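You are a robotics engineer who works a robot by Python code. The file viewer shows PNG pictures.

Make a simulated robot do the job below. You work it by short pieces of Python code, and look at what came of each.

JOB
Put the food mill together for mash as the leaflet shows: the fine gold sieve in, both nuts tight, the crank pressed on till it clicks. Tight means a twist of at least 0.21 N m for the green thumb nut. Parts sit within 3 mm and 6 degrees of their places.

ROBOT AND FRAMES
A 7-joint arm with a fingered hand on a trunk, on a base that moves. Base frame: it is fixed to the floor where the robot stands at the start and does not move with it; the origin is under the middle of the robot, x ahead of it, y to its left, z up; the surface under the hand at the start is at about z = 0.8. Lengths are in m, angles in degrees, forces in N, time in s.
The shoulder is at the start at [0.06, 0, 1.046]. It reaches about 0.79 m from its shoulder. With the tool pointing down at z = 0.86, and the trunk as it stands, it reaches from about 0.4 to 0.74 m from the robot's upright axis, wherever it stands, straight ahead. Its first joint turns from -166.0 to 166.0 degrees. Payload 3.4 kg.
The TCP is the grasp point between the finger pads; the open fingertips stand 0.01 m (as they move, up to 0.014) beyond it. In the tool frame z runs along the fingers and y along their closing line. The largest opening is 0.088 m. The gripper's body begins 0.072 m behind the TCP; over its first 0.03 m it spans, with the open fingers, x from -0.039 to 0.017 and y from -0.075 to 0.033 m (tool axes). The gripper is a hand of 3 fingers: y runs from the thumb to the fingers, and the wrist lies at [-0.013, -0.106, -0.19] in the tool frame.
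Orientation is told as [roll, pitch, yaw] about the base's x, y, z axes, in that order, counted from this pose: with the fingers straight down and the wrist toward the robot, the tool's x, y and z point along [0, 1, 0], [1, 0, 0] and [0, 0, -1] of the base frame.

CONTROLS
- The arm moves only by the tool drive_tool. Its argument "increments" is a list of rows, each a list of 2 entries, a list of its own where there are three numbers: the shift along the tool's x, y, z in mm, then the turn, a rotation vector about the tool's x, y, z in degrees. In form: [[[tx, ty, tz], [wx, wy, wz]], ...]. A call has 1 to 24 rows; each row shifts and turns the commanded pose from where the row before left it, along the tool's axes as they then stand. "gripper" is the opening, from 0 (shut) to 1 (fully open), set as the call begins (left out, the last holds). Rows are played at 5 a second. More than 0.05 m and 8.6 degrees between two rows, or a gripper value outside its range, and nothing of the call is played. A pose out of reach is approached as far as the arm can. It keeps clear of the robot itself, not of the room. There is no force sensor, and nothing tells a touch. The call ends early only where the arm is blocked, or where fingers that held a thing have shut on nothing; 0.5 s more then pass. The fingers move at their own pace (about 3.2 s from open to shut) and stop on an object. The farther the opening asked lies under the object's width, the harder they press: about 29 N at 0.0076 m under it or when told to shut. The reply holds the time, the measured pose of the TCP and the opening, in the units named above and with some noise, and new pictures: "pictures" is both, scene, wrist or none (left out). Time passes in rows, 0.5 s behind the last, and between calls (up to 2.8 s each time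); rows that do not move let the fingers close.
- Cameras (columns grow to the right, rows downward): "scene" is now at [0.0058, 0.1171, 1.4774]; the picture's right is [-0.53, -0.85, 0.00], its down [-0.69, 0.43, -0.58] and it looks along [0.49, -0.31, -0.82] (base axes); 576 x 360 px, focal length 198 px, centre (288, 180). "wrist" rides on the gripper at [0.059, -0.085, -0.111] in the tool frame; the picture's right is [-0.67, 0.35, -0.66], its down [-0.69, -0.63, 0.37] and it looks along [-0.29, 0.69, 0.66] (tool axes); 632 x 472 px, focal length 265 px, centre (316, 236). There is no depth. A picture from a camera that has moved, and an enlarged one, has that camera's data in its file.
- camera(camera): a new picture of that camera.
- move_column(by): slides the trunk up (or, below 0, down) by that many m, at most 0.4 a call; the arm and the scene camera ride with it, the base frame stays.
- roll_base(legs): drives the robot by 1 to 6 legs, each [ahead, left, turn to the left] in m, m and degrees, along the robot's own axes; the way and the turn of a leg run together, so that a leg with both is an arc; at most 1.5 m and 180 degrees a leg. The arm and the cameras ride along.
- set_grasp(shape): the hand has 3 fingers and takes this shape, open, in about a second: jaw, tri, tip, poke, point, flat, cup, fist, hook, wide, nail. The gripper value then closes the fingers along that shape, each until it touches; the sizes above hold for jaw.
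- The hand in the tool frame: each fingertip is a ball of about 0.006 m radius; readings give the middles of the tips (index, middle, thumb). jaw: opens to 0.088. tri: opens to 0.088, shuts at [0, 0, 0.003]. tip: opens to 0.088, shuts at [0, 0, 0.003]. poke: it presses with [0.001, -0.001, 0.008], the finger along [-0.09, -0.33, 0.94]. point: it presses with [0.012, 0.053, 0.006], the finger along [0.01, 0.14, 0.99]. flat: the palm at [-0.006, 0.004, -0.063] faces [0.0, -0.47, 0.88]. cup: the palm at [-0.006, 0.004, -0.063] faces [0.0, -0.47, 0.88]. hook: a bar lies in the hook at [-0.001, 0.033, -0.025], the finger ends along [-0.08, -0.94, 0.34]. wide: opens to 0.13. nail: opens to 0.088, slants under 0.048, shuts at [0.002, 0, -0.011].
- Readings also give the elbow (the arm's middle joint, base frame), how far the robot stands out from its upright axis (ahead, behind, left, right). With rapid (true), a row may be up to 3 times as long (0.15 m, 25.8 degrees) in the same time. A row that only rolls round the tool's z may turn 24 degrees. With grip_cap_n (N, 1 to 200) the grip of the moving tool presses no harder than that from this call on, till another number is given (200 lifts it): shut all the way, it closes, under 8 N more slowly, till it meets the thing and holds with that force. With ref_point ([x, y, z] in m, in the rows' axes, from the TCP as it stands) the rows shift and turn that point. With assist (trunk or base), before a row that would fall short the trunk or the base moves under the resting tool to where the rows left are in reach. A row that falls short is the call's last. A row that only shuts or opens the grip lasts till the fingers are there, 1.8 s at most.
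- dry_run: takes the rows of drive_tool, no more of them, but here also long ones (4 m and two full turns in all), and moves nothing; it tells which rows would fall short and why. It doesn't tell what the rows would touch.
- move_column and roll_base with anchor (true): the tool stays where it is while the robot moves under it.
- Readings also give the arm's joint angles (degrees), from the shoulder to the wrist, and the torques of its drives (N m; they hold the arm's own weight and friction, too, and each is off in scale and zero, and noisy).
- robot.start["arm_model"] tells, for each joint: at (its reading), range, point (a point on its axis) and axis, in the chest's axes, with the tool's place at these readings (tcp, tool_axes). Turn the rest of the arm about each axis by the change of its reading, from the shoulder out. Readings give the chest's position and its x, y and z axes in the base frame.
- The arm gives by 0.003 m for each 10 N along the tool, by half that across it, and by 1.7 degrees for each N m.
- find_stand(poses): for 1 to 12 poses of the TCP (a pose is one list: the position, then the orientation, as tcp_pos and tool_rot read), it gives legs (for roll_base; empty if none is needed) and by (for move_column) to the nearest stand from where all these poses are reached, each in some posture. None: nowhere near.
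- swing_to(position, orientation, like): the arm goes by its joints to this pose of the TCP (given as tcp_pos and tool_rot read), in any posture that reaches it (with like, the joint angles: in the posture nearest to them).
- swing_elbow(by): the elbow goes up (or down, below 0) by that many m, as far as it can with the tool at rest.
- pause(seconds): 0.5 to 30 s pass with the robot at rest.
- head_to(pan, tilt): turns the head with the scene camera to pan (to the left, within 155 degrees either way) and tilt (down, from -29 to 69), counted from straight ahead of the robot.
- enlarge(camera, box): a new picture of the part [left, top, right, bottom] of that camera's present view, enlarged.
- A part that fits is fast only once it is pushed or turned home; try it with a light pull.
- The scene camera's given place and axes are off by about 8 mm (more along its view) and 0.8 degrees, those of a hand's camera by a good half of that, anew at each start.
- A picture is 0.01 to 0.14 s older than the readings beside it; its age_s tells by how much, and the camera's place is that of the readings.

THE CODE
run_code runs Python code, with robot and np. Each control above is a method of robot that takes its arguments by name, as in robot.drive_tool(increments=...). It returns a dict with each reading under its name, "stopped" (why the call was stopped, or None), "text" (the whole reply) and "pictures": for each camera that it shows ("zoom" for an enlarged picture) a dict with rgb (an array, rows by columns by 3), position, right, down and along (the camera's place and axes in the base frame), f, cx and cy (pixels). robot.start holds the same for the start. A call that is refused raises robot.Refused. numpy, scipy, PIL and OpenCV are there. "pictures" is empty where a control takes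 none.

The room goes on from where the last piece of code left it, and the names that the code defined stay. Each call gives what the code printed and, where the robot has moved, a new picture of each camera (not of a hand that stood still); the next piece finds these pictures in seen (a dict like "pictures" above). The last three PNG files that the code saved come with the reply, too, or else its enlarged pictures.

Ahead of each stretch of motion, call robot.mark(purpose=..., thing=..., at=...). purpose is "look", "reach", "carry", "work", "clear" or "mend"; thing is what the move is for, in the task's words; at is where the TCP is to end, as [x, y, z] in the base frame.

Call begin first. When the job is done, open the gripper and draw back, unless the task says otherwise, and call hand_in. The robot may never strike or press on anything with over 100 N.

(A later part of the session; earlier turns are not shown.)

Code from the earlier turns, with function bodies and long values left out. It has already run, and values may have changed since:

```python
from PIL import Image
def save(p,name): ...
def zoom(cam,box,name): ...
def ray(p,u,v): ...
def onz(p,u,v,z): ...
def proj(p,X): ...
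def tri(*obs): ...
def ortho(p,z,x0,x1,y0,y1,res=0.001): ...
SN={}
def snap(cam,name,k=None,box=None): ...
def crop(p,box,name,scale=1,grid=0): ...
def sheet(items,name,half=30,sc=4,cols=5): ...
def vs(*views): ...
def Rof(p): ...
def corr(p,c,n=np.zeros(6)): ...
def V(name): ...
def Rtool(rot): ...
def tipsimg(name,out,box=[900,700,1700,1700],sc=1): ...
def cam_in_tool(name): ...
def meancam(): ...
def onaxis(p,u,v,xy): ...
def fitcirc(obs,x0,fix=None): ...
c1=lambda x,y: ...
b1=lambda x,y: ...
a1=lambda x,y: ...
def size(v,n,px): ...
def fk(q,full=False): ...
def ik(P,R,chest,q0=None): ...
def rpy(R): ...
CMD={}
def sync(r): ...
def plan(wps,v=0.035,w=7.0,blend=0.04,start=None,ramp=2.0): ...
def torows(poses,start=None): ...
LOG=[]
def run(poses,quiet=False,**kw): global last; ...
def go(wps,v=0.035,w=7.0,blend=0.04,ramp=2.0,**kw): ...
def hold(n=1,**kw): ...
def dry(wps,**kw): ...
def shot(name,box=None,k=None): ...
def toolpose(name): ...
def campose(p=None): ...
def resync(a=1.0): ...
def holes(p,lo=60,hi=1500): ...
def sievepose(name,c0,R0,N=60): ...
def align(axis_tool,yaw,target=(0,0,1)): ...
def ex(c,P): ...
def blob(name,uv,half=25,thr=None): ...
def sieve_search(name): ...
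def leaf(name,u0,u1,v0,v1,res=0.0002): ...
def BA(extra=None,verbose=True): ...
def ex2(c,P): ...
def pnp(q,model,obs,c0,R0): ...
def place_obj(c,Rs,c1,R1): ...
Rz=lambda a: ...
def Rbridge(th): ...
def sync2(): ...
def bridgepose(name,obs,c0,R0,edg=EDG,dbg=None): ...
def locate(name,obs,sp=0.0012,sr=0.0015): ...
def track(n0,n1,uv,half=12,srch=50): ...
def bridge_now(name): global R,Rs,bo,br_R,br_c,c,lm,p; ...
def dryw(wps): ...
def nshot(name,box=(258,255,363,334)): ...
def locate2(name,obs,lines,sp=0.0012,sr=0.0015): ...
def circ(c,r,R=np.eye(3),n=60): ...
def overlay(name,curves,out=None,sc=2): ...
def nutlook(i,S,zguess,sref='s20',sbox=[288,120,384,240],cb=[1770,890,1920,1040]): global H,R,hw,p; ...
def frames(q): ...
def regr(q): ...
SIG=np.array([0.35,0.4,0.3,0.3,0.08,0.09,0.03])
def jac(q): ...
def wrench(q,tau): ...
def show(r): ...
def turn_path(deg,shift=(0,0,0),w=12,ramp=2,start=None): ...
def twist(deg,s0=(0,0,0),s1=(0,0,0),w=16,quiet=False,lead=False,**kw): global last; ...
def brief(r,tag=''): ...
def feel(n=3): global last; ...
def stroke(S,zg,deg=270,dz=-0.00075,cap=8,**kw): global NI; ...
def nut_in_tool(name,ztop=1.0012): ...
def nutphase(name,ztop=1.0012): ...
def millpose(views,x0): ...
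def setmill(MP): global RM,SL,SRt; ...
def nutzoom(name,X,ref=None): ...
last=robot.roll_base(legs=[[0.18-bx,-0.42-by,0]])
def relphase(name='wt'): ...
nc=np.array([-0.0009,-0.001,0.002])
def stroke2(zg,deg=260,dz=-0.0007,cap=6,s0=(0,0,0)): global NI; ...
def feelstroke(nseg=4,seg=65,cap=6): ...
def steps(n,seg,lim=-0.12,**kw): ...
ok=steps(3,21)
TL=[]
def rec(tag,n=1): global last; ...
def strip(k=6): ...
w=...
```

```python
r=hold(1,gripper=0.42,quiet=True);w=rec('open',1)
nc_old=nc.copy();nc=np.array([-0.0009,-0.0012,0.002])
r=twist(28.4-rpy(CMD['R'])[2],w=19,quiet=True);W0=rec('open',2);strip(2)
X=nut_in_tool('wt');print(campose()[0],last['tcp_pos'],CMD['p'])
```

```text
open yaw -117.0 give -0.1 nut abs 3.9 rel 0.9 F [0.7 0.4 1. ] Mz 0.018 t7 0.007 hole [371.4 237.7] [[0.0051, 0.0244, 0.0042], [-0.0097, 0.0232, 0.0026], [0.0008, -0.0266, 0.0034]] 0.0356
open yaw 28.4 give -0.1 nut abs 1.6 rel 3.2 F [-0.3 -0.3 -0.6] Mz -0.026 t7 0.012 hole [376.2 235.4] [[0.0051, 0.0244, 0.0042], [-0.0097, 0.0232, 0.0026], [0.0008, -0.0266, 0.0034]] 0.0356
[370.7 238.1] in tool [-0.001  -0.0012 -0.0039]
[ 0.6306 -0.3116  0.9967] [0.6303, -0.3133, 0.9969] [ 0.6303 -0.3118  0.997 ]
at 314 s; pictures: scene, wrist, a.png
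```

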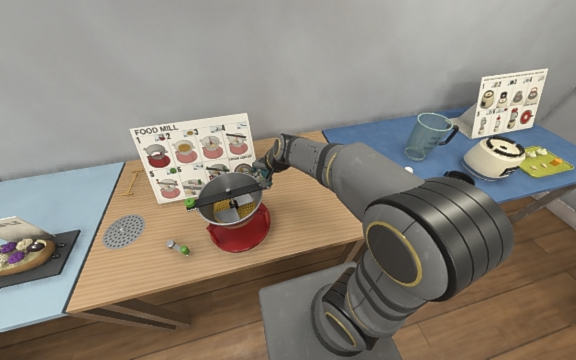

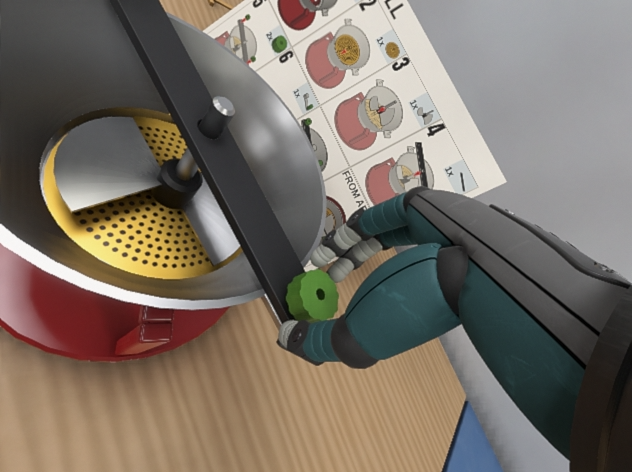

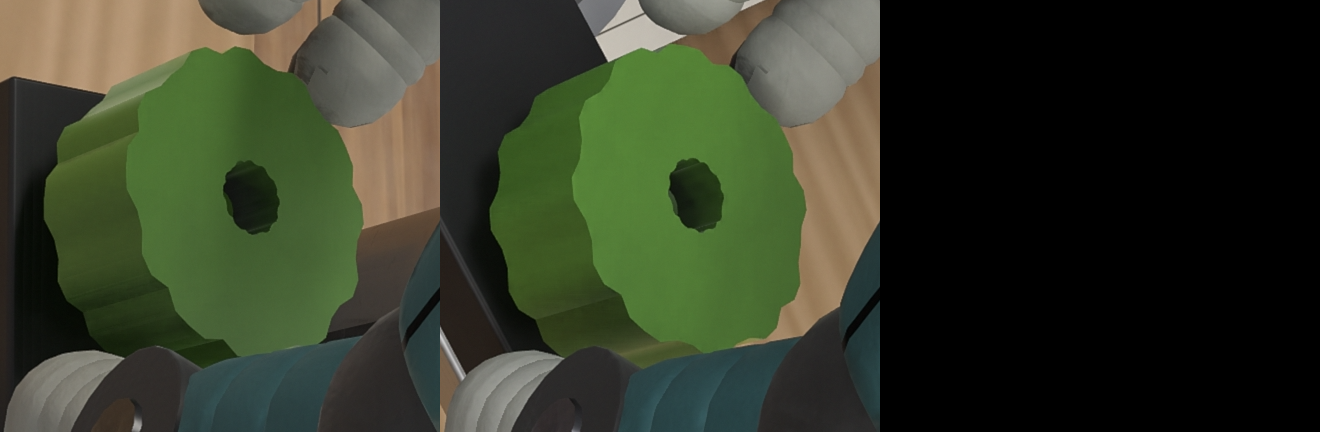

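```python
def bal(w):
    e=w[:2]-(CMD['R']@np.array([-1.5,1.5,0]))[:2];return np.r_[np.clip(-e*0.00015,-0.0007,0.0007),0]
r=hold(1,gripper=0.16,grip_cap_n=26,quiet=True);w=rec('26N',0)
for d in(10,6,6):
    r=twist(-d,w=32 if d<8 else 20,s0=bal(w),quiet=True);w=rec('step',1)
    if w[5]<-0.32 or np.linalg.norm(w[:2])>7 or last['fingertips'][2][0]>0.002:break
strip(4)
```

```text
26N yaw 28.5 give 0.3 nut abs 1.2 rel 2.7 F [ 7.2  0.5 -1.6] Mz -0.054 t7 0.002 hole [394.  230.9] [[0.0029, 0.0163, 0.0031], [-0.0105, 0.0164, 0.0019], [0.0001, -0.0163, 0.0019]] 0.0198
step yaw 18.6 give 0.4 nut abs 29.9 rel 11.3 F [ 4.9 -2.6 -0.8] Mz -0.144 t7 0.032 hole [389.5 228.5] [[0.0062, 0.0159, 0.0026], [-0.0091, 0.0163, 0.0032], [-0.0022, -0.0174, 0.0022]] 0.0189
step yaw 13.1 give 0.6 nut abs 0.2 rel 17.1 F [ 2.2 -2.5  0.7] Mz -0.221 t7 0.112 hole [392.6 225.6] [[0.0062, 0.0159, 0.0026], [-0.0103, 0.0171, 0.0031], [-0.0033, -0.0163, 0.0026]] 0.0186
step yaw 7.2 give 0.8 nut abs 25.8 rel 18.6 F [ 1.4 -0.7  0.6] Mz -0.256 t7 0.197 hole [390.7 221.1] [[0.0075, 0.0149, 0.0031], [-0.009, 0.0168, 0.0026], [-0.0016, -0.0149, 0.0015]] 0.0191
at 320 s; pictures: scene, wrist, a.png
```

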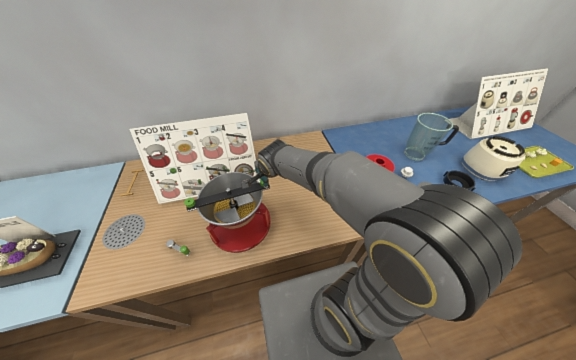

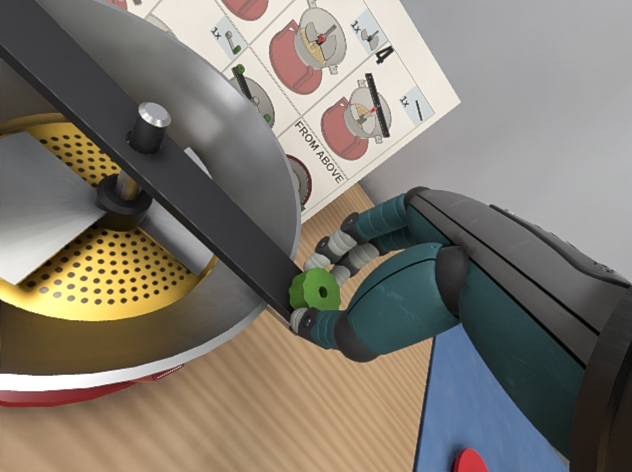

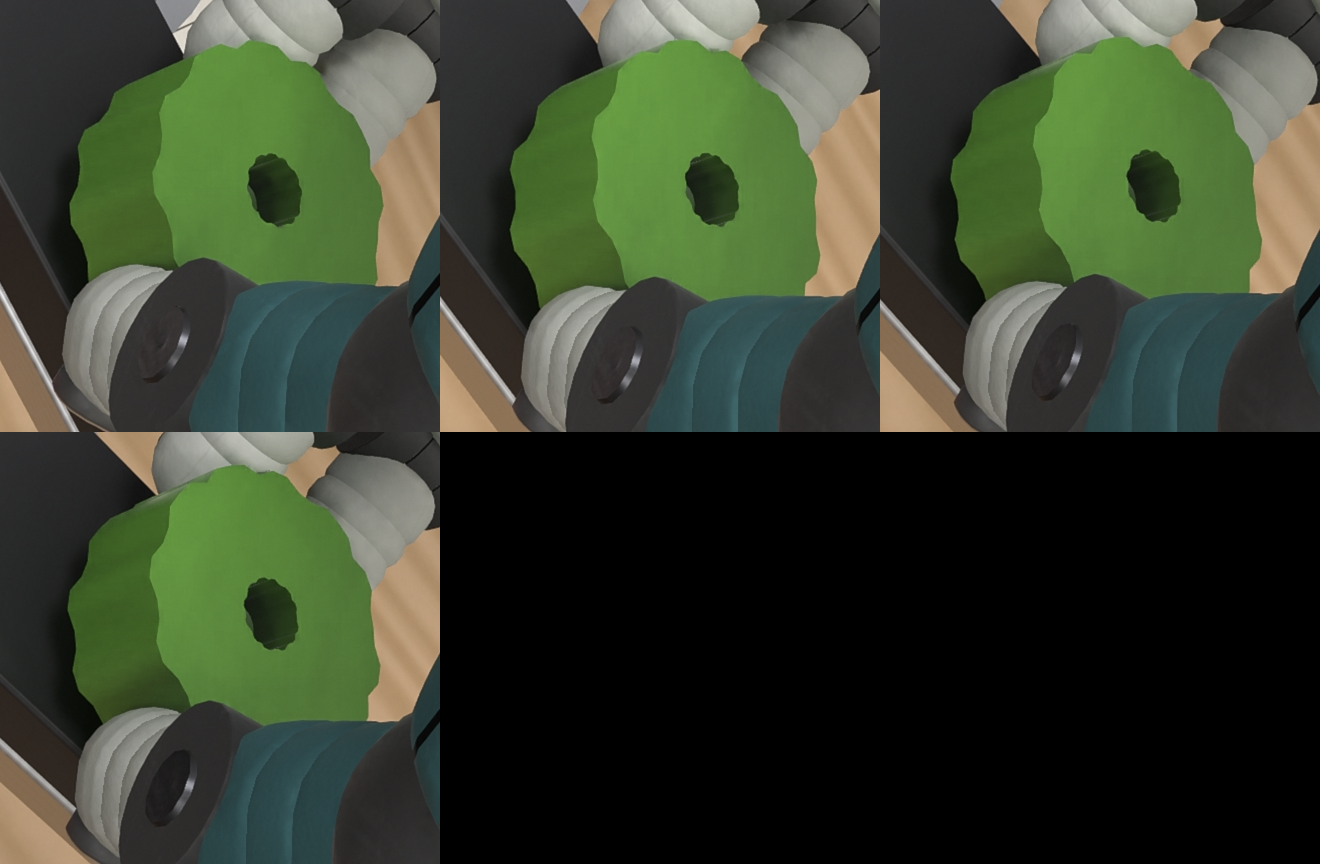

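```python
robot.mark(purpose='work',thing='right green thumb nut',at=CMD['p'].tolist())
r=twist(-5,w=20,s0=bal(w),quiet=True); w=rec('step',1); strip(3)
```

```text
step yaw 1.6 give 0.25 nut abs 4.0 rel 2.4 F [-13.8 -14.3   4.2] Mz -0.274 t7 -0.313 hole [313. 271.] [[0.0052, 0.0094, 0.0035], [-0.0097, 0.014, 0.0029], [0.0104, 0.0029, -0.0029]] 0.0125
at 321 s; pictures: scene, wrist, a.png
```

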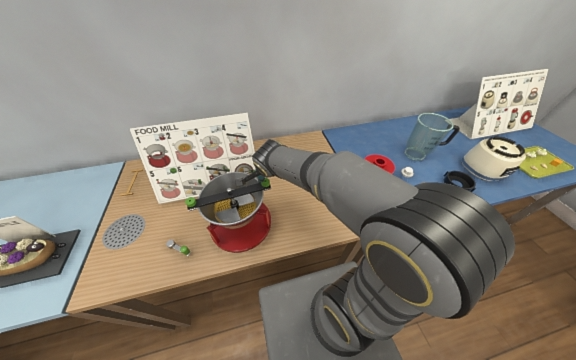

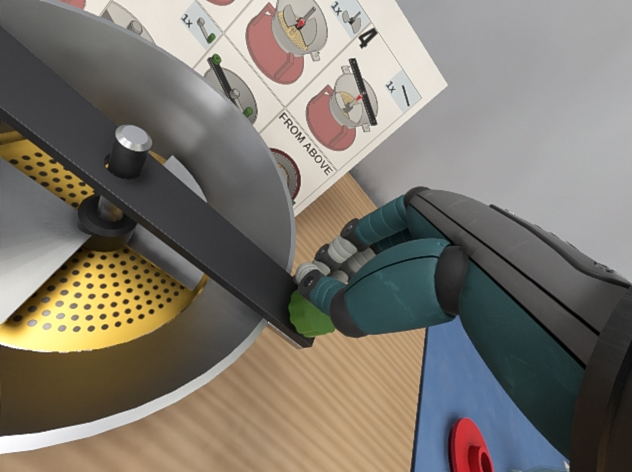

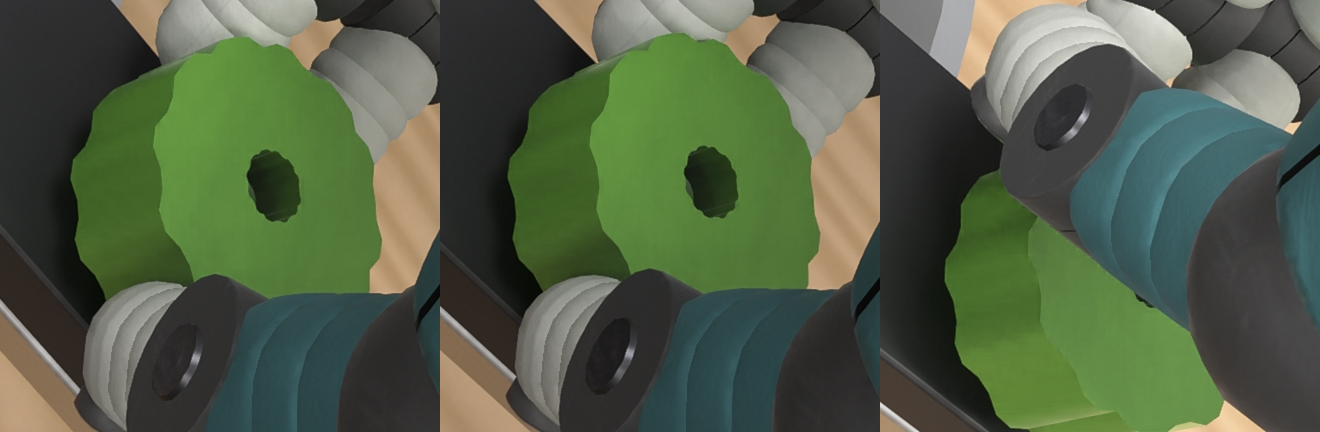

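```python
robot.mark(purpose='mend',thing='right green thumb nut',at=CMD['p'].tolist())
r=hold(1,gripper=0.44); w=rec('open',1); strip(3)
print(nut_in_tool('wt'))
```

```text
t 323.0 tcp [0.6286, -0.3129, 0.9983] [0.0, -0.1, 1.6] gap 0.0384 err mm [-1.  -0.9  1.3] stop None
  q [-17.9, -6.1, 0.3, 125.3, -22.3, 26.7, 33.5] tips [[0.0053, 0.0253, 0.0042], [-0.009, 0.0252, 0.0043], [0.0003, -0.0259, 0.0032]]
  F [ 0.1  0.4 -0.7] M [0.   0.01 0.  ] dtau [-0.18  0.5   0.05 -0.03  0.08  0.03  0.  ]
open yaw 1.4 give 0.2 nut abs 23.4 rel 22.0 F [ 0.1  0.3 -0.6] Mz -0.004 t7 0.007 hole [396.  263.6] [[0.0053, 0.0253, 0.0042], [-0.009, 0.0252, 0.0043], [0.0003, -0.0259, 0.0032]] 0.0383
[393.9 262.7] in tool [-0.0042 -0.0014 -0.0039]
[-0.0042 -0.0014 -0.0039]
at 324 s; pictures: scene, wrist, a.png
```

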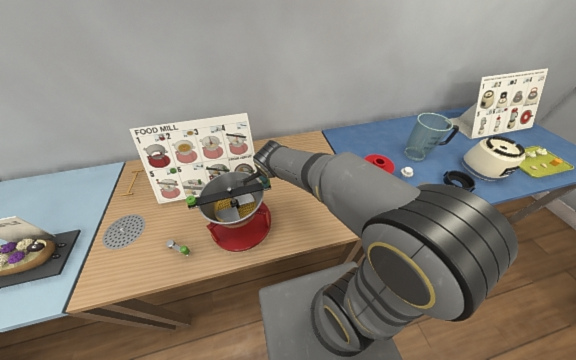

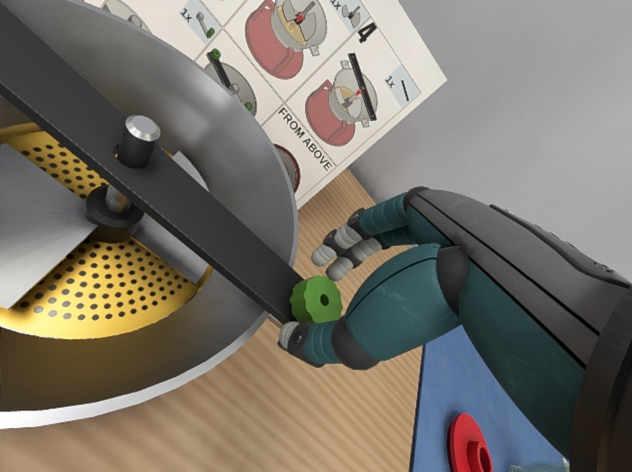

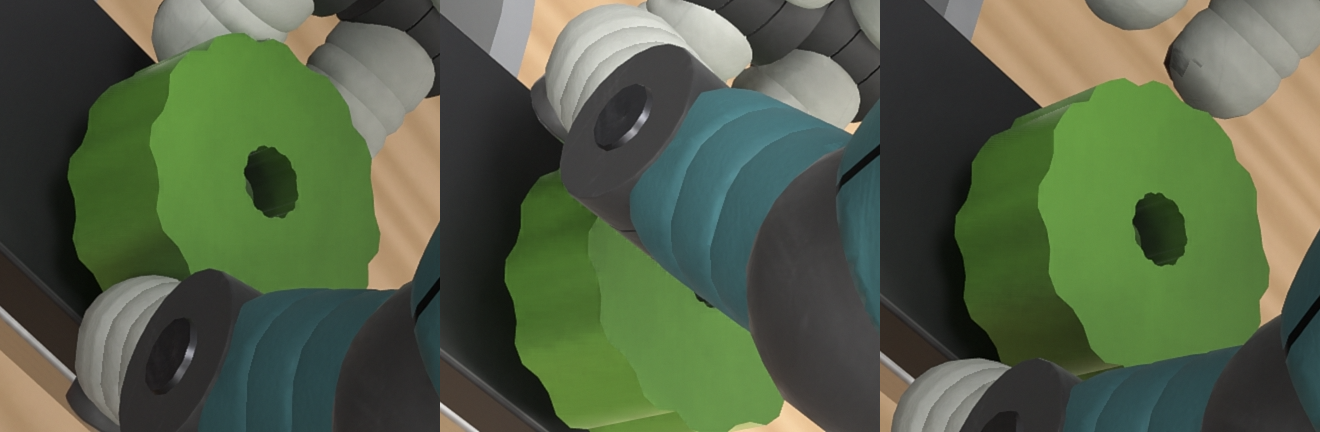

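```python
print(len(LOG))
for c,r in LOG[-75:]:
    w_,dt=wrench(r['joint angles'],r['joint torques'])
    print(r['time'],np.round(c['p'],4),'yaw',round(rpy(c['R'])[2],1),r['tool_rot'][2],'gap',r['finger_gap'],'F',np.round(w_[:3],1),'M',np.round(w_[3:],3),'dt567',np.round(dt[4:],3),'thx',r['fingertips'][2][0])
print(SIG)
```

```text
-0.128  0.042] thx 0.0009
197.4 [ 0.6302 -0.0882  0.9965] yaw -140.0 -139.4 gap 0.0179 F [-9.7 12.   2.6] M [ 0.05   0.005 -0.412] dt567 [ 1.945  3.098 -0.149] thx 0.0021
198.8 [ 0.6302 -0.0882  0.9965] yaw -140.0 -139.6 gap 0.0438 F [ 0.9 -0.4  0.9] M [ 0.017 -0.009  0.061] dt567 [-0.075 -0.227 -0.028] thx 0.0002
201.7 [ 0.6306 -0.0856  0.9977] yaw 15.0 15.3 gap 0.0373 F [-1.3  0.1 -0. ] M [-0.008 -0.002 -0.029] dt567 [-0.105  0.161  0.022] thx 0.0006
205.2 [ 0.6305 -0.0849  0.9972] yaw 15.0 15.2 gap 0.0213 F [-2.4 -0.6  0.1] M [-0.018  0.007 -0.028] dt567 [-0.341  0.224  0.002] thx -0.0001
206.0 [ 0.6305 -0.085   0.9972] yaw 10.0 10.1 gap 0.0214 F [ 1.7 -1.1 -0.2] M [-0.025 -0.004 -0.103] dt567 [-0.146 -0.553  0.052] thx -0.0012
206.7 [ 0.6306 -0.0852  0.9972] yaw 5.0 5.4 gap 0.0206 F [ 2.  -2.9 -0.9] M [-0.023 -0.003 -0.161] dt567 [-0.344 -0.736  0.052] thx -0.0021
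207.6 [ 0.6306 -0.0853  0.9972] yaw 0.0 0.5 gap 0.018 F [ 2.6 -2.3 -1.5] M [-0.019 -0.01  -0.191] dt567 [-0.272 -0.668  0.102] thx -0.0021
209.9 [ 0.6306 -0.0851  0.9972] yaw -5.0 -4.3 gap 0.0184 F [ 1.8  0.2 -2.5] M [ 0.012 -0.006 -0.207] dt567 [ 0.211 -0.116  0.172] thx -0.0014
210.6 [ 0.6304 -0.0852  0.9972] yaw -10.0 -9.3 gap 0.0184 F [-0.7 -0.3 -0. ] M [-0.003 -0.008 -0.321] dt567 [0.042 0.101 0.242] thx -0.0014
212.2 [ 0.6305 -0.0853  0.9972] yaw -15.0 -14.6 gap 0.0032 F [-5.5  2.5  2. ] M [-0.01   0.003 -0.069] dt567 [0.189 0.791 0.042] thx 0.012
214.6 [ 0.6341 -0.0867  1.028 ] yaw -14.6 -14.6 gap 0.0027 F [ 0.   0.2 -0.2] M [ 0.001 -0.004 -0.018] dt567 [ 0.026 -0.01   0.022] thx 0.0062
216.0 [ 0.6441 -0.0867  1.063 ] yaw 0.0 0.0 gap 0.0445 F [-0.   0.  -0.8] M [ 0.005 -0.     0.004] dt567 [ 0.01   0.083 -0.008] thx 0.0011
222.5 [ 0.8635 -0.3913  0.8447] yaw 25.0 25.0 gap 0.0438 F [-0.7 -0.1 -0.2] M [-0.026 -0.002 -0.002] dt567 [-0.169  0.041 -0.008] thx 0.0011
224.1 [ 0.8626 -0.3908  0.8145] yaw 25.0 25.0 gap 0.0373 F [-0.8 -0.4 -0.3] M [0.011 0.004 0.031] dt567 [-0.118  0.144 -0.028] thx 0.0003
225.5 [ 0.8626 -0.3908  0.8145] yaw 25.0 25.0 gap 0.0229 F [-0.7 -0.1 -0.2] M [-0.009  0.002 -0.017] dt567 [-0.109  0.083  0.012] thx -0.0004
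230.6 [ 0.6301 -0.3134  1.028 ] yaw 130.0 130.3 gap 0.0213 F [ 0.5 -0.5  0.1] M [-0.017  0.003 -0.021] dt567 [-0.129 -0.089  0.022] thx -0.0004
232.0 [ 0.6292 -0.3157  1.0126] yaw 130.0 130.3 gap 0.0213 F [ 0.3 -0.6  0.1] M [-0.033 -0.009  0.04 ] dt567 [-0.222 -0.095 -0.018] thx -0.0004
233.1 [ 0.6298 -0.3151  1.0081] yaw 130.0 130.3 gap 0.0213 F [ 0.5 -0.9  0.4] M [-0.008  0.004  0.03 ] dt567 [-0.171 -0.038 -0.018] thx -0.0004
234.4 [ 0.6297 -0.3151  1.0029] yaw 130.0 130.3 gap 0.0209 F [-2.1 -1.9  0.4] M [-0.02   0.     0.085] dt567 [-0.5    0.49   0.032] thx 0.0
237.4 [ 0.6317 -0.313   1.0014] yaw -0.0 0.2 gap 0.0208 F [ 2.3 -1.1 -1.4] M [-0.014  0.002 -0.069] dt567 [-0.234 -0.001  0.032] thx 0.0
240.5 [ 0.6317 -0.3151  1.0012] yaw -130.0 -130.1 gap 0.02 F [ 1.1 -3.   0.7] M [ 0.001  0.008 -0.017] dt567 [-0.682  0.135  0.112] thx 0.0012
245.6 [ 0.6296 -0.3141  1.0012] yaw 130.0 129.9 gap 0.0347 F [ 0.5 -1.1  0.3] M [-0.017 -0.007  0.045] dt567 [-0.268 -0.1   -0.028] thx -0.0002
247.0 [ 0.6296 -0.3141  1.0012] yaw 130.0 129.8 gap 0.0218 F [-0.9  0.9  1.2] M [-0.018 -0.001 -0.007] dt567 [0.191 0.251 0.042] thx 0.0004
251.4 [ 0.6309 -0.315   1.0005] yaw -130.0 -129.9 gap 0.0211 F [-0.4 -1.4  3.1] M [-0.032 -0.016  0.038] dt567 [-0.477  0.454  0.052] thx 0.0013
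256.4 [ 0.6295 -0.3135  1.0005] yaw 130.0 129.9 gap 0.0336 F [-0.1 -0.9  0.3] M [-0.022  0.004  0.054] dt567 [-0.251  0.08  -0.008] thx 0.0003
258.0 [ 0.6295 -0.3135  1.0005] yaw 130.0 129.8 gap 0.0188 F [0.2 1.1 0.8] M [-0.023 -0.006 -0.016] dt567 [ 0.22  -0.029  0.012] thx 0.0003
262.4 [ 0.6309 -0.315   0.9998] yaw -130.0 -129.7 gap 0.018 F [ 0.  -0.6  0.8] M [ 0.011  0.009 -0.027] dt567 [-0.113  0.136  0.032] thx 0.0003
267.2 [ 0.6295 -0.3135  0.9998] yaw 130.0 130.1 gap 0.0369 F [-0.2 -0.8  0.3] M [-0.027  0.004  0.072] dt567 [-0.261  0.1   -0.018] thx 0.0002
268.7 [ 0.6295 -0.3135  0.9998] yaw 130.0 130.0 gap 0.0198 F [-0.1  0.3 -0.6] M [-0.024 -0.004 -0.007] dt567 [-0.051 -0.079  0.012] thx 0.0002
273.0 [ 0.6309 -0.315   0.9991] yaw -130.0 -129.9 gap 0.0205 F [ 0.3 -0.   2.9] M [-0.001  0.005 -0.045] dt567 [-0.182  0.254  0.062] thx 0.0002
278.2 [ 0.6295 -0.3135  0.9991] yaw 130.0 130.2 gap 0.0358 F [-0.2 -0.5  0.5] M [-0.008  0.006 -0.019] dt567 [-0.086  0.104  0.042] thx -0.0007
279.6 [ 0.6295 -0.3135  0.9991] yaw 130.0 130.1 gap 0.0204 F [-0.5 -0.7  0.3] M [-0.025 -0.002  0.011] dt567 [-0.217  0.106  0.032] thx -0.0001
281.6 [ 0.6304 -0.3124  0.9989] yaw 65.0 65.2 gap 0.021 F [-1.4  1.5 -0.4] M [0.009 0.011 0.057] dt567 [0.12  0.489 0.022] thx -0.0009
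283.6 [ 0.6318 -0.3128  0.9987] yaw -0.0 0.0 gap 0.0194 F [ 3.5  2.6 -1.9] M [-0.001  0.002 -0.031] dt567 [ 0.171 -0.653  0.122] thx 0.0003
285.5 [ 0.6321 -0.3142  0.9985] yaw -65.0 -65.0 gap 0.021 F [ 1.5 -0.8  0.3] M [-0.005  0.002 -0.023] dt567 [-0.324 -0.051  0.062] thx 0.0
287.3 [ 0.6309 -0.315   0.9984] yaw -130.0 -129.9 gap 0.0223 F [ 0.2 -1.   2.9] M [-0.007  0.005 -0.022] dt567 [-0.38   0.342  0.072] thx 0.0
292.1 [ 0.6295 -0.3135  0.9976] yaw 130.0 130.3 gap 0.0348 F [-0.3 -0.9  0.3] M [-0.024  0.005  0.073] dt567 [-0.27   0.108 -0.018] thx 0.0002
293.5 [ 0.6295 -0.3135  0.9976] yaw 130.0 130.1 gap 0.0185 F [-0.3  0.   0.5] M [-0.018 -0.     0.015] dt567 [-0.03   0.09   0.012] thx -0.0001
295.4 [ 0.6304 -0.3124  0.9974] yaw 65.0 65.1 gap 0.0187 F [ 1.2  1.  -1.4] M [-0.028 -0.007 -0.086] dt567 [ 0.014 -0.3    0.052] thx -0.0013
297.4 [ 0.6318 -0.3128  0.9972] yaw -0.0 0.1 gap 0.0183 F [ 2.3  1.7 -0.1] M [-0.002  0.001 -0.036] dt567 [ 0.089 -0.528  0.102] thx -0.0007
299.8 [ 0.6321 -0.3142  0.997 ] yaw -65.0 -64.6 gap 0.0181 F [ 3.2 -0.9 -1. ] M [0.02  0.016 0.007] dt567 [-0.359 -0.389  0.072] thx -0.0005
301.0 [ 0.6315 -0.3145  0.997 ] yaw -86.0 -85.6 gap 0.0204 F [-0.2  0.2  0.4] M [ 0.008  0.012 -0.175] dt567 [0.133 0.134 0.122] thx -0.0023
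302.1 [ 0.6315 -0.3145  0.997 ] yaw -86.0 -85.6 gap 0.0186 F [ 0.4 -0.1 -0. ] M [ 0.01   0.005 -0.106] dt567 [ 0.013 -0.016  0.092] thx -0.0014
302.8 [ 0.6313 -0.3146  0.997 ] yaw -91.0 -90.7 gap 0.0194 F [ 1.3 -0.1  0.1] M [ 0.005  0.008 -0.165] dt567 [-0.096 -0.107  0.162] thx -0.0014
304.0 [ 0.6311 -0.3146  0.997 ] yaw -96.0 -95.2 gap 0.0185 F [ 1.6  0.1 -0.3] M [ 0.009  0.009 -0.186] dt567 [-0.066 -0.223  0.182] thx -0.001
305.3 [ 0.6307 -0.3147  0.997 ] yaw -103.0 -102.6 gap 0.0184 F [ 1.4 -0.8  0.4] M [-0.021 -0.015 -0.149] dt567 [-0.349 -0.076  0.192] thx -0.001
306.6 [ 0.6304 -0.3147  0.997 ] yaw -110.0 -109.5 gap 0.018 F [ 2.1 -0.7 -0.3] M [ 0.01   0.009 -0.226] dt567 [-0.23  -0.232  0.232] thx -0.001
307.9 [ 0.6299 -0.3146  0.997 ] yaw -117.0 -116.5 gap 0.0174 F [ 1.1 -3.9  0.7] M [ 0.002  0.009 -0.194] dt567 [-0.761  0.286  0.262] thx -0.002
309.7 [ 0.6299 -0.3146  0.997 ] yaw -117.0 -117.1 gap 0.0354 F [0.7 0.4 1. ] M [-0.009 -0.004  0.012] dt567 [-0.114 -0.084  0.012] thx 0.0008
313.0 [ 0.6303 -0.3118  0.997 ] yaw 28.4 28.3 gap 0.0356 F [-0.6 -0.6 -0.4] M [0.01  0.012 0.005] dt567 [-0.019  0.184 -0.018] thx 0.0008
315.2 [ 0.6303 -0.3118  0.997 ] yaw 28.4 28.7 gap 0.0198 F [ 7.2  0.5 -1.6] M [ 0.004 -0.013 -0.054] dt567 [ 0.079 -1.371  0.002] thx 0.0001
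316.3 [ 0.6298 -0.3121  0.997 ] yaw 18.4 19.0 gap 0.0191 F [ 5.1 -2.7 -0.9] M [-0.02  -0.015 -0.147] dt567 [-0.508 -0.938  0.032] thx -0.0022
317.7 [ 0.6295 -0.3119  0.997 ] yaw 12.4 13.0 gap 0.019 F [ 2.4 -2.8  0.7] M [-0.01  -0.016 -0.254] dt567 [-0.359 -0.392  0.132] thx -0.0022
319.1 [ 0.6295 -0.3118  0.997 ] yaw 6.4 7.2 gap 0.0194 F [ 1.4 -1.3  0.7] M [-0.004 -0.008 -0.305] dt567 [-0.102 -0.146  0.222] thx -0.0022
320.8 [ 0.6296 -0.312   0.997 ] yaw 1.4 1.7 gap 0.015 F [-12.9 -14.2   4.6] M [-0.069  0.017 -0.275] dt567 [-1.199  3.6   -0.298] thx 0.0112
323.0 [ 0.6296 -0.312   0.997 ] yaw 1.4 1.6 gap 0.0384 F [ 0.1  0.4 -0.7] M [0.    0.007 0.001] dt567 [0.084 0.033 0.002] thx 0.0003
[0.35 0.4  0.3  0.3  0.08 0.09 0.03]
at 324 s; pictures: none, as the robot has not moved
```

```python
for c,r in LOG[-92:]:
    w_,dt=wrench(r['joint angles'],r['joint torques'])
    if r['finger_gap']<0.03 and (r['time']<213 or r['time']>299):
        Ft=c['R'].T@w_[:3]
        print(r['time'],'z',round(c['p'][2],4),'yaw',round(rpy(c['R'])[2],1),'gap',r['finger_gap'],'Ftool',np.round(Ft,1),'Mz',round(w_[5],3),np.round(np.array(r['fingertips'])*1e3,1).tolist())
print(LOG[-2][1]['text'])
J=jac(last['joint angles']);print(J.shape);print('J7 tool',CMD['R'].T@J[6,:3],CMD['R'].T@J[6,3:])
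```

```text
83.2 z 0.8168 yaw -95.8 gap 0.0241 Ftool [-0.5 -0.6  0. ] Mz -0.004 [[4.8, 16.5, 3.2], [-9.3, 16.5, 2.8], [-0.1, -18.9, 2.1]]
84.7 z 0.8468 yaw -95.8 gap 0.0237 Ftool [-0.1 -0.5 -1.6] Mz 0.045 [[4.8, 16.5, 3.2], [-9.3, 16.5, 2.8], [-0.1, -18.9, 2.1]]
90.7 z 1.06 yaw -1.5 gap 0.0237 Ftool [ 0.1 -0.3 -0.2] Mz -0.03 [[4.8, 16.5, 3.2], [-9.3, 16.5, 2.8], [-0.1, -18.9, 2.1]]
95.5 z 1.0158 yaw -2.1 gap 0.0233 Ftool [ 0.4 -0.6 -0.7] Mz 0.054 [[4.8, 16.5, 3.2], [-9.4, 16.9, 2.6], [1.7, -18.0, 2.2]]
97.7 z 1.0058 yaw -0.6 gap 0.0231 Ftool [ 0.2 -0.6 -1.1] Mz 0.059 [[4.8, 16.5, 3.2], [-9.4, 16.9, 2.6], [-1.3, -18.6, 1.5]]
102.3 z 1.0048 yaw -1.7 gap 0.0233 Ftool [ 0.5 -0.5 -0.5] Mz -0.028 [[4.8, 16.5, 3.2], [-8.8, 17.0, 3.4], [0.2, -19.1, 2.0]]
103.9 z 0.9953 yaw -1.7 gap 0.0233 Ftool [ 0.   0.3 -0.1] Mz 0.039 [[4.8, 16.5, 3.2], [-8.8, 17.0, 3.4], [0.2, -19.1, 2.0]]
105.6 z 0.9833 yaw -1.7 gap 0.0234 Ftool [-0.   0.2  0.2] Mz -0.054 [[4.8, 16.5, 3.2], [-8.8, 17.0, 3.4], [1.1, -20.0, 2.2]]
115.1 z 0.8147 yaw 70.0 gap 0.0208 Ftool [ 0.6 -1.  -0.7] Mz -0.029 [[6.0, 15.3, 3.6], [-8.7, 15.5, 3.6], [0.3, -18.8, 1.5]]
119.6 z 1.024 yaw 110.0 gap 0.0194 Ftool [ 0.  -0.3  0.2] Mz -0.03 [[4.8, 15.1, 4.3], [-10.2, 15.2, 3.7], [1.6, -19.2, 3.4]]
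121.1 z 1.0064 yaw 110.0 gap 0.0196 Ftool [-0.1 -0.5  0.5] Mz 0.011 [[5.8, 14.8, 3.4], [-8.9, 15.2, 2.8], [-0.8, -19.8, 1.8]]
122.3 z 1.0014 yaw 110.0 gap 0.0199 Ftool [-2.3 -1.6 -0.2] Mz -0.078 [[5.8, 14.8, 3.4], [-8.9, 15.2, 2.8], [-0.8, -19.8, 1.8]]
123.2 z 0.9994 yaw 110.0 gap 0.02 Ftool [-1.  -0.3  1.8] Mz -0.021 [[5.8, 14.8, 3.4], [-8.9, 15.2, 2.8], [-0.8, -19.8, 1.8]]
125.9 z 0.999 yaw 40.0 gap 0.0206 Ftool [-1.1  0.5  3.6] Mz -0.088 [[6.1, 15.7, 2.7], [-9.3, 13.8, 3.1], [0.9, -18.8, 1.9]]
128.9 z 0.999 yaw -40.0 gap 0.0216 Ftool [-2.3 -2.4 -0.3] Mz -0.097 [[6.1, 15.7, 2.7], [-8.6, 14.6, 2.9], [0.0, -19.4, 1.8]]
131.6 z 0.9982 yaw -115.0 gap 0.0215 Ftool [ 0.8 -1.4  0.5] Mz -0.07 [[5.7, 14.4, 2.6], [-8.7, 14.4, 2.3], [-0.1, -20.1, 2.6]]
138.6 z 1.0012 yaw 115.0 gap 0.0217 Ftool [-1.7 -1.  -1.5] Mz -0.074 [[6.0, 14.9, 3.9], [-9.2, 14.8, 3.6], [0.1, -19.3, 2.2]]
143.0 z 1.0002 yaw -115.0 gap 0.021 Ftool [-1.4  0.9 -1.9] Mz -0.025 [[4.2, 14.8, 3.4], [-9.2, 14.8, 3.6], [0.0, -20.1, 2.0]]
153.7 z 0.9994 yaw -155.0 gap 0.0179 Ftool [ 1.7 -0.3  1.2] Mz 0.017 [[5.1, 13.8, 4.1], [-9.1, 14.9, 3.5], [-0.9, -18.9, 3.3]]
164.3 z 0.9987 yaw -155.0 gap 0.0203 Ftool [ 1.   1.4 -2.9] Mz -0.045 [[5.7, 15.2, 3.9], [-10.2, 15.7, 1.8], [0.2, -18.7, 2.9]]
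174.9 z 0.9979 yaw -155.0 gap 0.0203 Ftool [ 0.9  1.9 -0.9] Mz -0.042 [[4.8, 16.0, 3.0], [-9.1, 14.9, 2.4], [-0.9, -19.4, 3.4]]
185.7 z 0.9972 yaw -155.0 gap 0.0191 Ftool [-2.7  1.4 -0.7] Mz -0.212 [[4.5, 13.8, 3.0], [-8.0, 14.4, 3.0], [-2.1, -18.7, 3.7]]
197.4 z 0.9965 yaw -140.0 gap 0.0179 Ftool [-15.4  -0.3  -2.6] Mz -0.412 [[5.7, 10.6, 1.6], [-7.7, 16.0, 4.1], [2.1, -16.3, 1.7]]
205.2 z 0.9972 yaw 15.0 gap 0.0213 Ftool [ 0.  -2.5 -0.1] Mz -0.028 [[5.2, 13.2, 3.0], [-8.6, 14.2, 3.1], [-0.1, -19.3, 2.0]]
206.0 z 0.9972 yaw 10.0 gap 0.0214 Ftool [-1.4  1.5  0.2] Mz -0.103 [[5.2, 13.2, 3.0], [-8.6, 14.2, 3.1], [-1.2, -19.6, 2.1]]
206.7 z 0.9972 yaw 5.0 gap 0.0206 Ftool [-3.   1.8  0.9] Mz -0.161 [[6.5, 12.8, 2.6], [-9.1, 13.3, 2.5], [-2.1, -19.3, 1.6]]
207.6 z 0.9972 yaw 0.0 gap 0.018 Ftool [-2.3  2.6  1.5] Mz -0.191 [[7.3, 13.2, 3.1], [-9.2, 14.0, 2.7], [-2.1, -19.3, 1.6]]
209.9 z 0.9972 yaw -5.0 gap 0.0184 Ftool [0.3 1.8 2.5] Mz -0.207 [[7.3, 12.1, 2.8], [-9.2, 14.0, 2.7], [-1.4, -18.8, 1.7]]
210.6 z 0.9972 yaw -10.0 gap 0.0184 Ftool [-0.5 -0.6  0. ] Mz -0.321 [[6.8, 13.1, 2.8], [-9.2, 14.0, 2.7], [-1.4, -18.8, 1.7]]
212.2 z 0.9972 yaw -15.0 gap 0.0032 Ftool [ 1.  -5.9 -2. ] Mz -0.069 [[4.4, 2.1, 2.1], [-8.3, 3.5, 2.1], [12.0, 4.8, -3.9]]
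299.8 z 0.997 yaw -65.0 gap 0.0181 Ftool [2.5 2.2 1. ] Mz 0.007 [[5.2, 14.9, 4.1], [-9.0, 15.0, 3.9], [-0.5, -19.5, 2.6]]
301.0 z 0.997 yaw -86.0 gap 0.0204 Ftool [-0.2 -0.2 -0.4] Mz -0.175 [[5.9, 15.3, 4.2], [-9.4, 15.0, 2.4], [-2.3, -18.4, 2.0]]
302.1 z 0.997 yaw -86.0 gap 0.0186 Ftool [0.4 0.1 0. ] Mz -0.106 [[5.9, 15.3, 4.2], [-9.4, 15.0, 2.4], [-1.4, -18.0, 2.8]]
302.8 z 0.997 yaw -91.0 gap 0.0194 Ftool [ 1.3  0.1 -0.1] Mz -0.165 [[4.6, 15.2, 3.8], [-9.4, 15.0, 2.4], [-1.4, -17.5, 2.4]]
304.0 z 0.997 yaw -96.0 gap 0.0185 Ftool [ 1.6 -0.2  0.3] Mz -0.186 [[4.6, 15.2, 3.8], [-7.7, 15.5, 3.1], [-1.0, -18.1, 2.8]]
305.3 z 0.997 yaw -103.0 gap 0.0184 Ftool [ 1.5  0.4 -0.4] Mz -0.149 [[6.0, 15.2, 2.8], [-9.5, 14.1, 2.7], [-1.0, -18.1, 2.8]]
306.6 z 0.997 yaw -110.0 gap 0.018 Ftool [ 2.2 -0.   0.3] Mz -0.226 [[6.0, 15.2, 2.8], [-9.5, 14.1, 2.7], [-1.0, -18.1, 2.8]]
307.9 z 0.997 yaw -117.0 gap 0.0174 Ftool [ 2.7  2.9 -0.7] Mz -0.194 [[5.6, 14.3, 4.2], [-10.0, 14.3, 3.0], [-2.0, -18.3, 2.8]]
315.2 z 0.997 yaw 28.4 gap 0.0198 Ftool [-2.9  6.6  1.6] Mz -0.054 [[2.9, 16.3, 3.1], [-10.5, 16.4, 1.9], [0.1, -16.3, 1.9]]
316.3 z 0.997 yaw 18.4 gap 0.0191 Ftool [-4.1  4.   0.9] Mz -0.147 [[6.2, 15.9, 2.6], [-8.7, 17.1, 3.0], [-2.2, -17.4, 2.2]]
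317.7 z 0.997 yaw 12.4 gap 0.019 Ftool [-3.3  1.7 -0.7] Mz -0.254 [[6.2, 15.9, 2.6], [-9.1, 16.3, 3.2], [-2.2, -17.4, 2.2]]
319.1 z 0.997 yaw 6.4 gap 0.0194 Ftool [-1.5  1.2 -0.7] Mz -0.305 [[6.2, 15.9, 2.6], [-9.0, 16.8, 2.6], [-2.2, -17.6, 1.3]]
320.8 z 0.997 yaw 1.4 gap 0.015 Ftool [-13.9 -13.2  -4.6] Mz -0.275 [[5.1, 10.1, 2.1], [-9.3, 13.5, 2.4], [11.2, 3.9, -5.5]]
time: 320.8
tcp_pos: [0.6334, -0.3088, 0.9965]
tool_rot: [0.1, -0.2, 1.7]
finger_gap: 0.015
shape: jaw
fingertips: [[0.0051, 0.0101, 0.0021], [-0.0093, 0.0135, 0.0024], [0.0112, 0.0039, -0.0055]]
joint angles: [-18.0, -5.7, 0.3, 124.8, -22.1, 26.5, 33.3]
joint torques: [4.15, -3.82, -3.3, -1.9, -1.37, 3.06, -0.28]
elbow: [0.2521, -0.4182, 1.3076]
joints allow a turn about the tool's z of: [160.0, 0.0]
trunk travel left (down, up): [-0.519, 0.071]
robot x, y, heading: [0.1819, -0.4188, -0.0]
stands out: [0.496, 0.273, 0.274, 0.274]
chest position: [0.1852, -0.4183, 1.0458]
chest axes: [[1.0, -0.0023, -0.0007], [0.0023, 1.0, -0.0022], [0.0007, 0.0022, 1.0]]
head pan, tilt: [-15.0, 48.1]
(7, 6)
J7 tool [ 0.0297  0.01   -0.0077] [0.0039 0.6026 0.798 ]
at 324 s; pictures: none, as the robot has not moved
```

```python
def bal(w,tgt=(-5,1.5)):
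    e=w[:2]-(CMD['R']@np.array([tgt[0],tgt[1],0]))[:2];return np.r_[np.clip(-e*0.00015,-0.0007,0.0007),0]
X=nut_in_tool('wt');N=CMD['p']+CMD['R']@np.r_[X[:2],0];print(N)
Rn=Rtool([0,0,21]);pn=N-Rn@np.array([nc[0]+0.0005,nc[1],0]);pn[2]=0.997
robot.mark(purpose='mend',thing='right green thumb nut',at=pn.tolist())
go([(pn,Rn)],w=8,quiet=True)
print(nut_in_tool('wt'))
robot.mark(purpose='work',thing='right green thumb nut',at=pn.tolist())
hold(1,gripper=0.16,grip_cap_n=26);w=rec('grip',0);strip(3)
```

```text
[395.7 262.3] in tool [-0.0044 -0.0013 -0.0039]
[ 0.6285 -0.3164  0.997 ]
[366.2 244.6] in tool [-0.0008 -0.0021 -0.0039]
[-0.0008 -0.0021 -0.0039]
t 326.3 tcp [0.6295, -0.317, 0.9973] [-0.2, 0.1, 20.7] gap 0.0181 err mm [ 0.1 -1.4  0.3] stop None
  q [-24.8, -6.1, -13.6, 125.1, 10.7, 24.7, -18.3] tips [[0.006, 0.0135, 0.0029], [-0.0085, 0.014, 0.0025], [-0.0002, -0.016, 0.0026]]
  F [ 6.1  1.7 -2. ] M [-0.02 -0.01  0.01] dtau [-0.1   0.13  0.41 -0.99 -0.06 -1.05  0.03]
grip yaw 20.7 give -0.3 nut abs 23.8 rel 3.1 F [ 6.1  1.7 -2. ] Mz 0.005 t7 0.032 hole [375.8 227.6] [[0.006, 0.0135, 0.0029], [-0.0085, 0.014, 0.0025], [-0.0002, -0.016, 0.0026]] 0.0181
at 326 s; pictures: scene, wrist, a.png
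```

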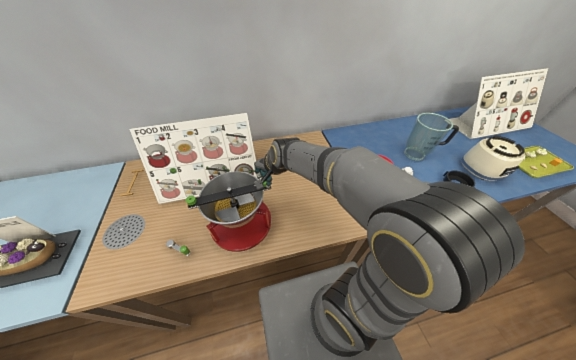

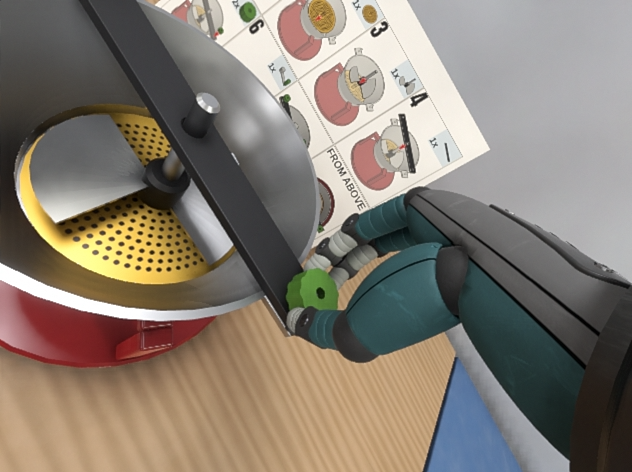

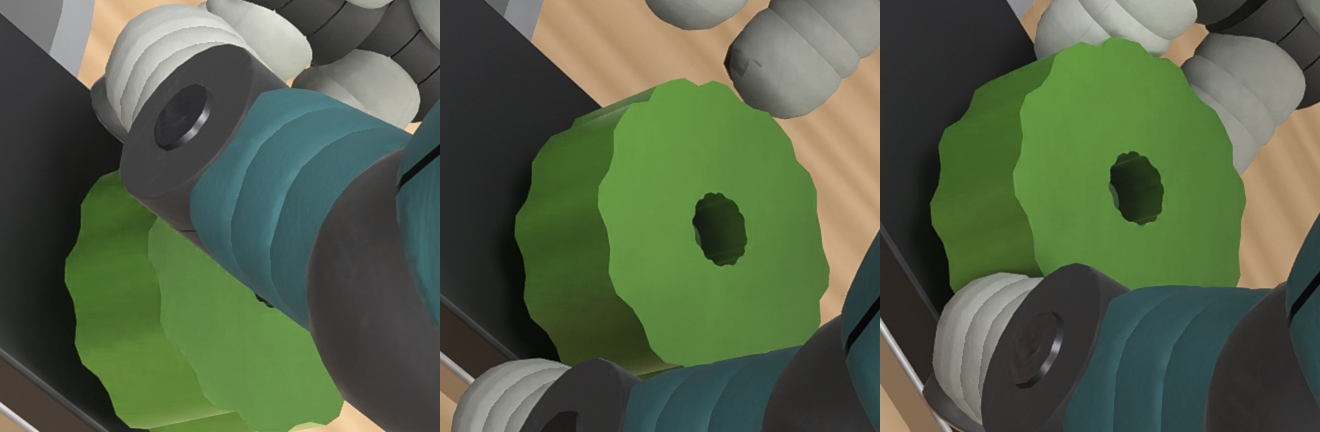

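```python
r=twist(-14,w=16,s0=bal(w),quiet=True); w=rec('step',0); print('Ftool',np.round(CMD['R'].T@w[:3],1)); strip(3)
```

```text
step yaw 7.4 give 0.3 nut abs 23.8 rel 16.4 F [ 5.7 -3.3 -1.7] Mz -0.185 t7 0.072 hole [384.1 237.7] [[0.006, 0.0135, 0.0029], [-0.0086, 0.0156, 0.0027], [-0.0031, -0.0173, 0.0016]] 0.0191
Ftool [-4.   5.3  1.7]
at 327 s; pictures: scene, wrist, a.png
```

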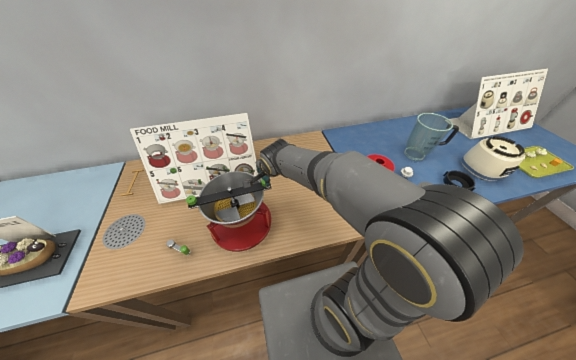

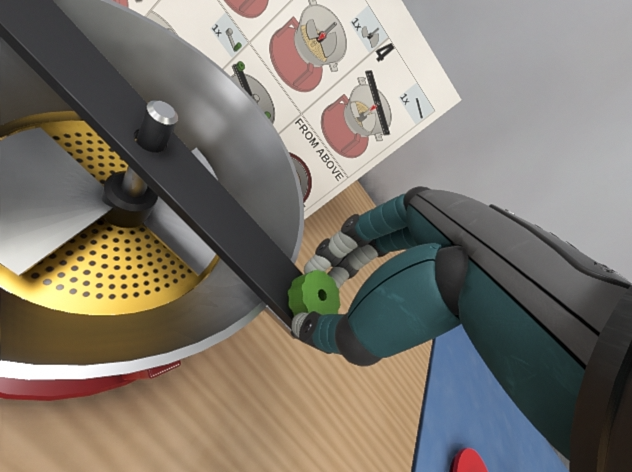

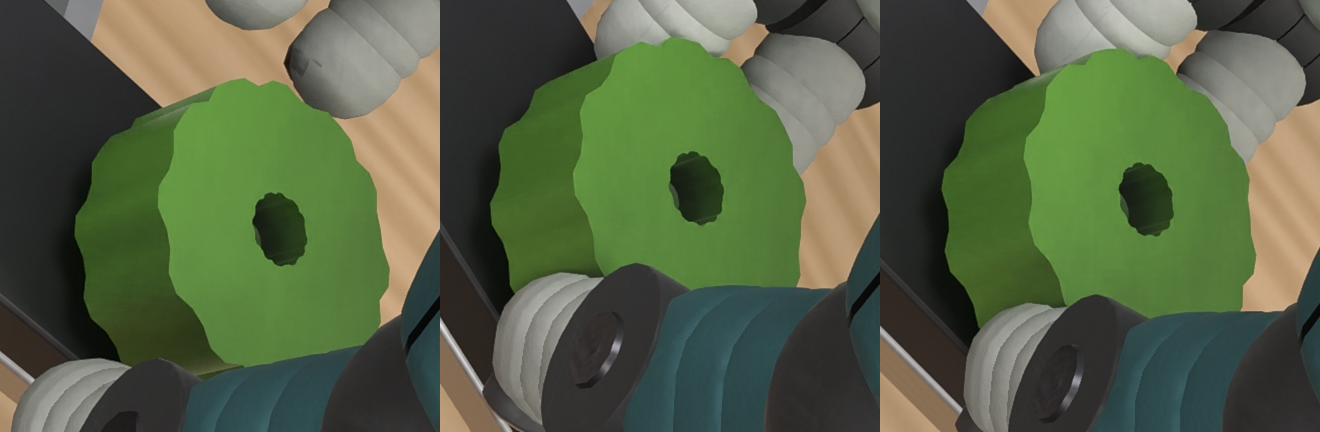

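```python
r=twist(-7,w=28,s0=bal(w,(-6,3.5)),quiet=True); w=rec('step',0); print('Ftool',np.round(CMD['R'].T@w[:3],1)); strip(3)
```

```text
step yaw 0.5 give 0.6 nut abs 23.9 rel 23.4 F [ 1.  -4.3 -0.2] Mz -0.251 t7 0.082 hole [381.1 233.9] [[0.006, 0.0135, 0.0029], [-0.0086, 0.0156, 0.0027], [-0.0033, -0.0187, 0.0021]] 0.0189
Ftool [-4.3  1.   0.2]
at 328 s; pictures: scene, wrist, a.png
```

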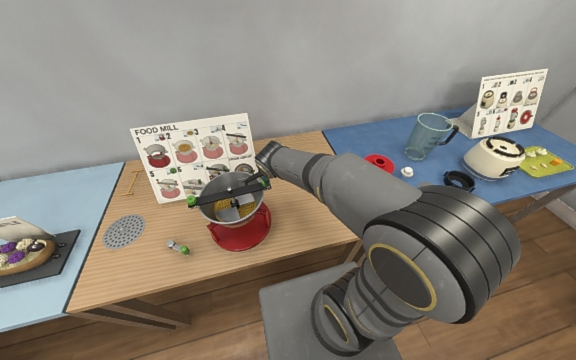

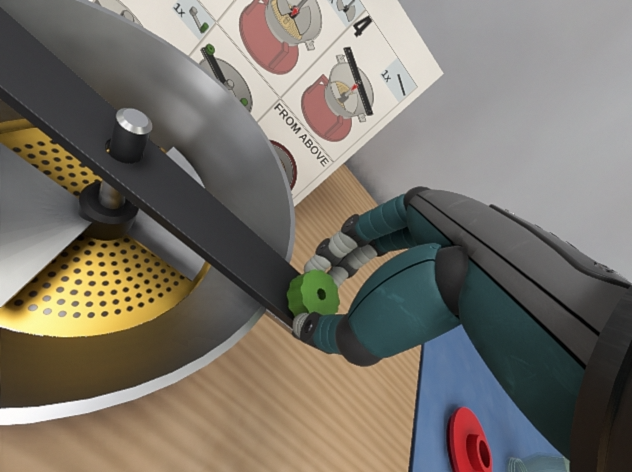

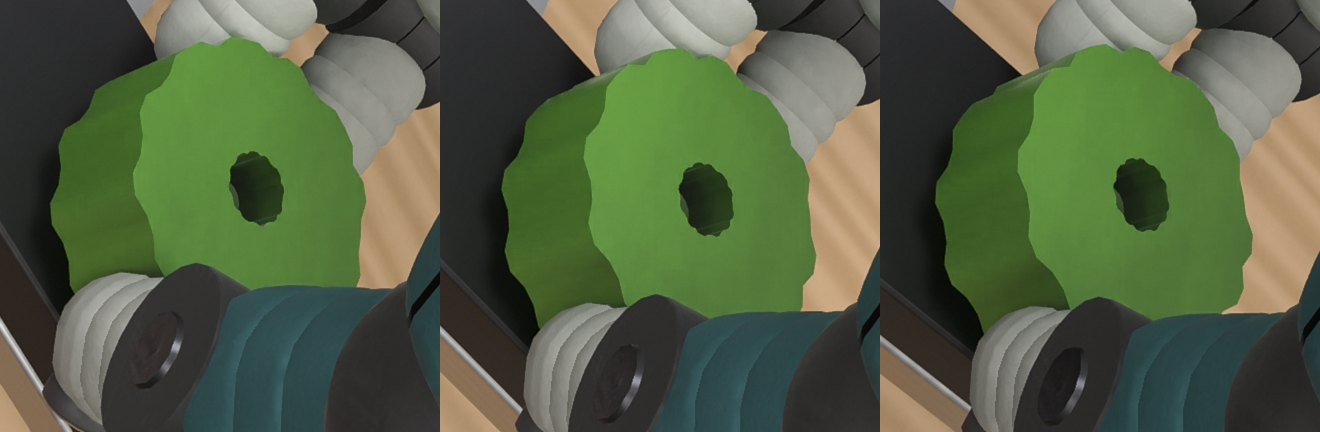

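```python
r=twist(-5,w=28,s0=bal(w,(-7,3.5)),quiet=True); w=rec('step',1); print('Ftool',np.round(CMD['R'].T@w[:3],1)); strip(3)
```

```text
step yaw -4.3 give 0.65 nut abs 22.6 rel 26.9 F [ 3.6  0.9 -1.4] Mz -0.187 t7 0.207 hole [364.  217.6] [[0.0058, 0.0149, 0.0029], [-0.01, 0.0146, 0.0023], [-0.0028, -0.0181, 0.0013]] 0.0187
Ftool [1.2 3.5 1.4]
at 330 s; pictures: scene, wrist, a.png
```

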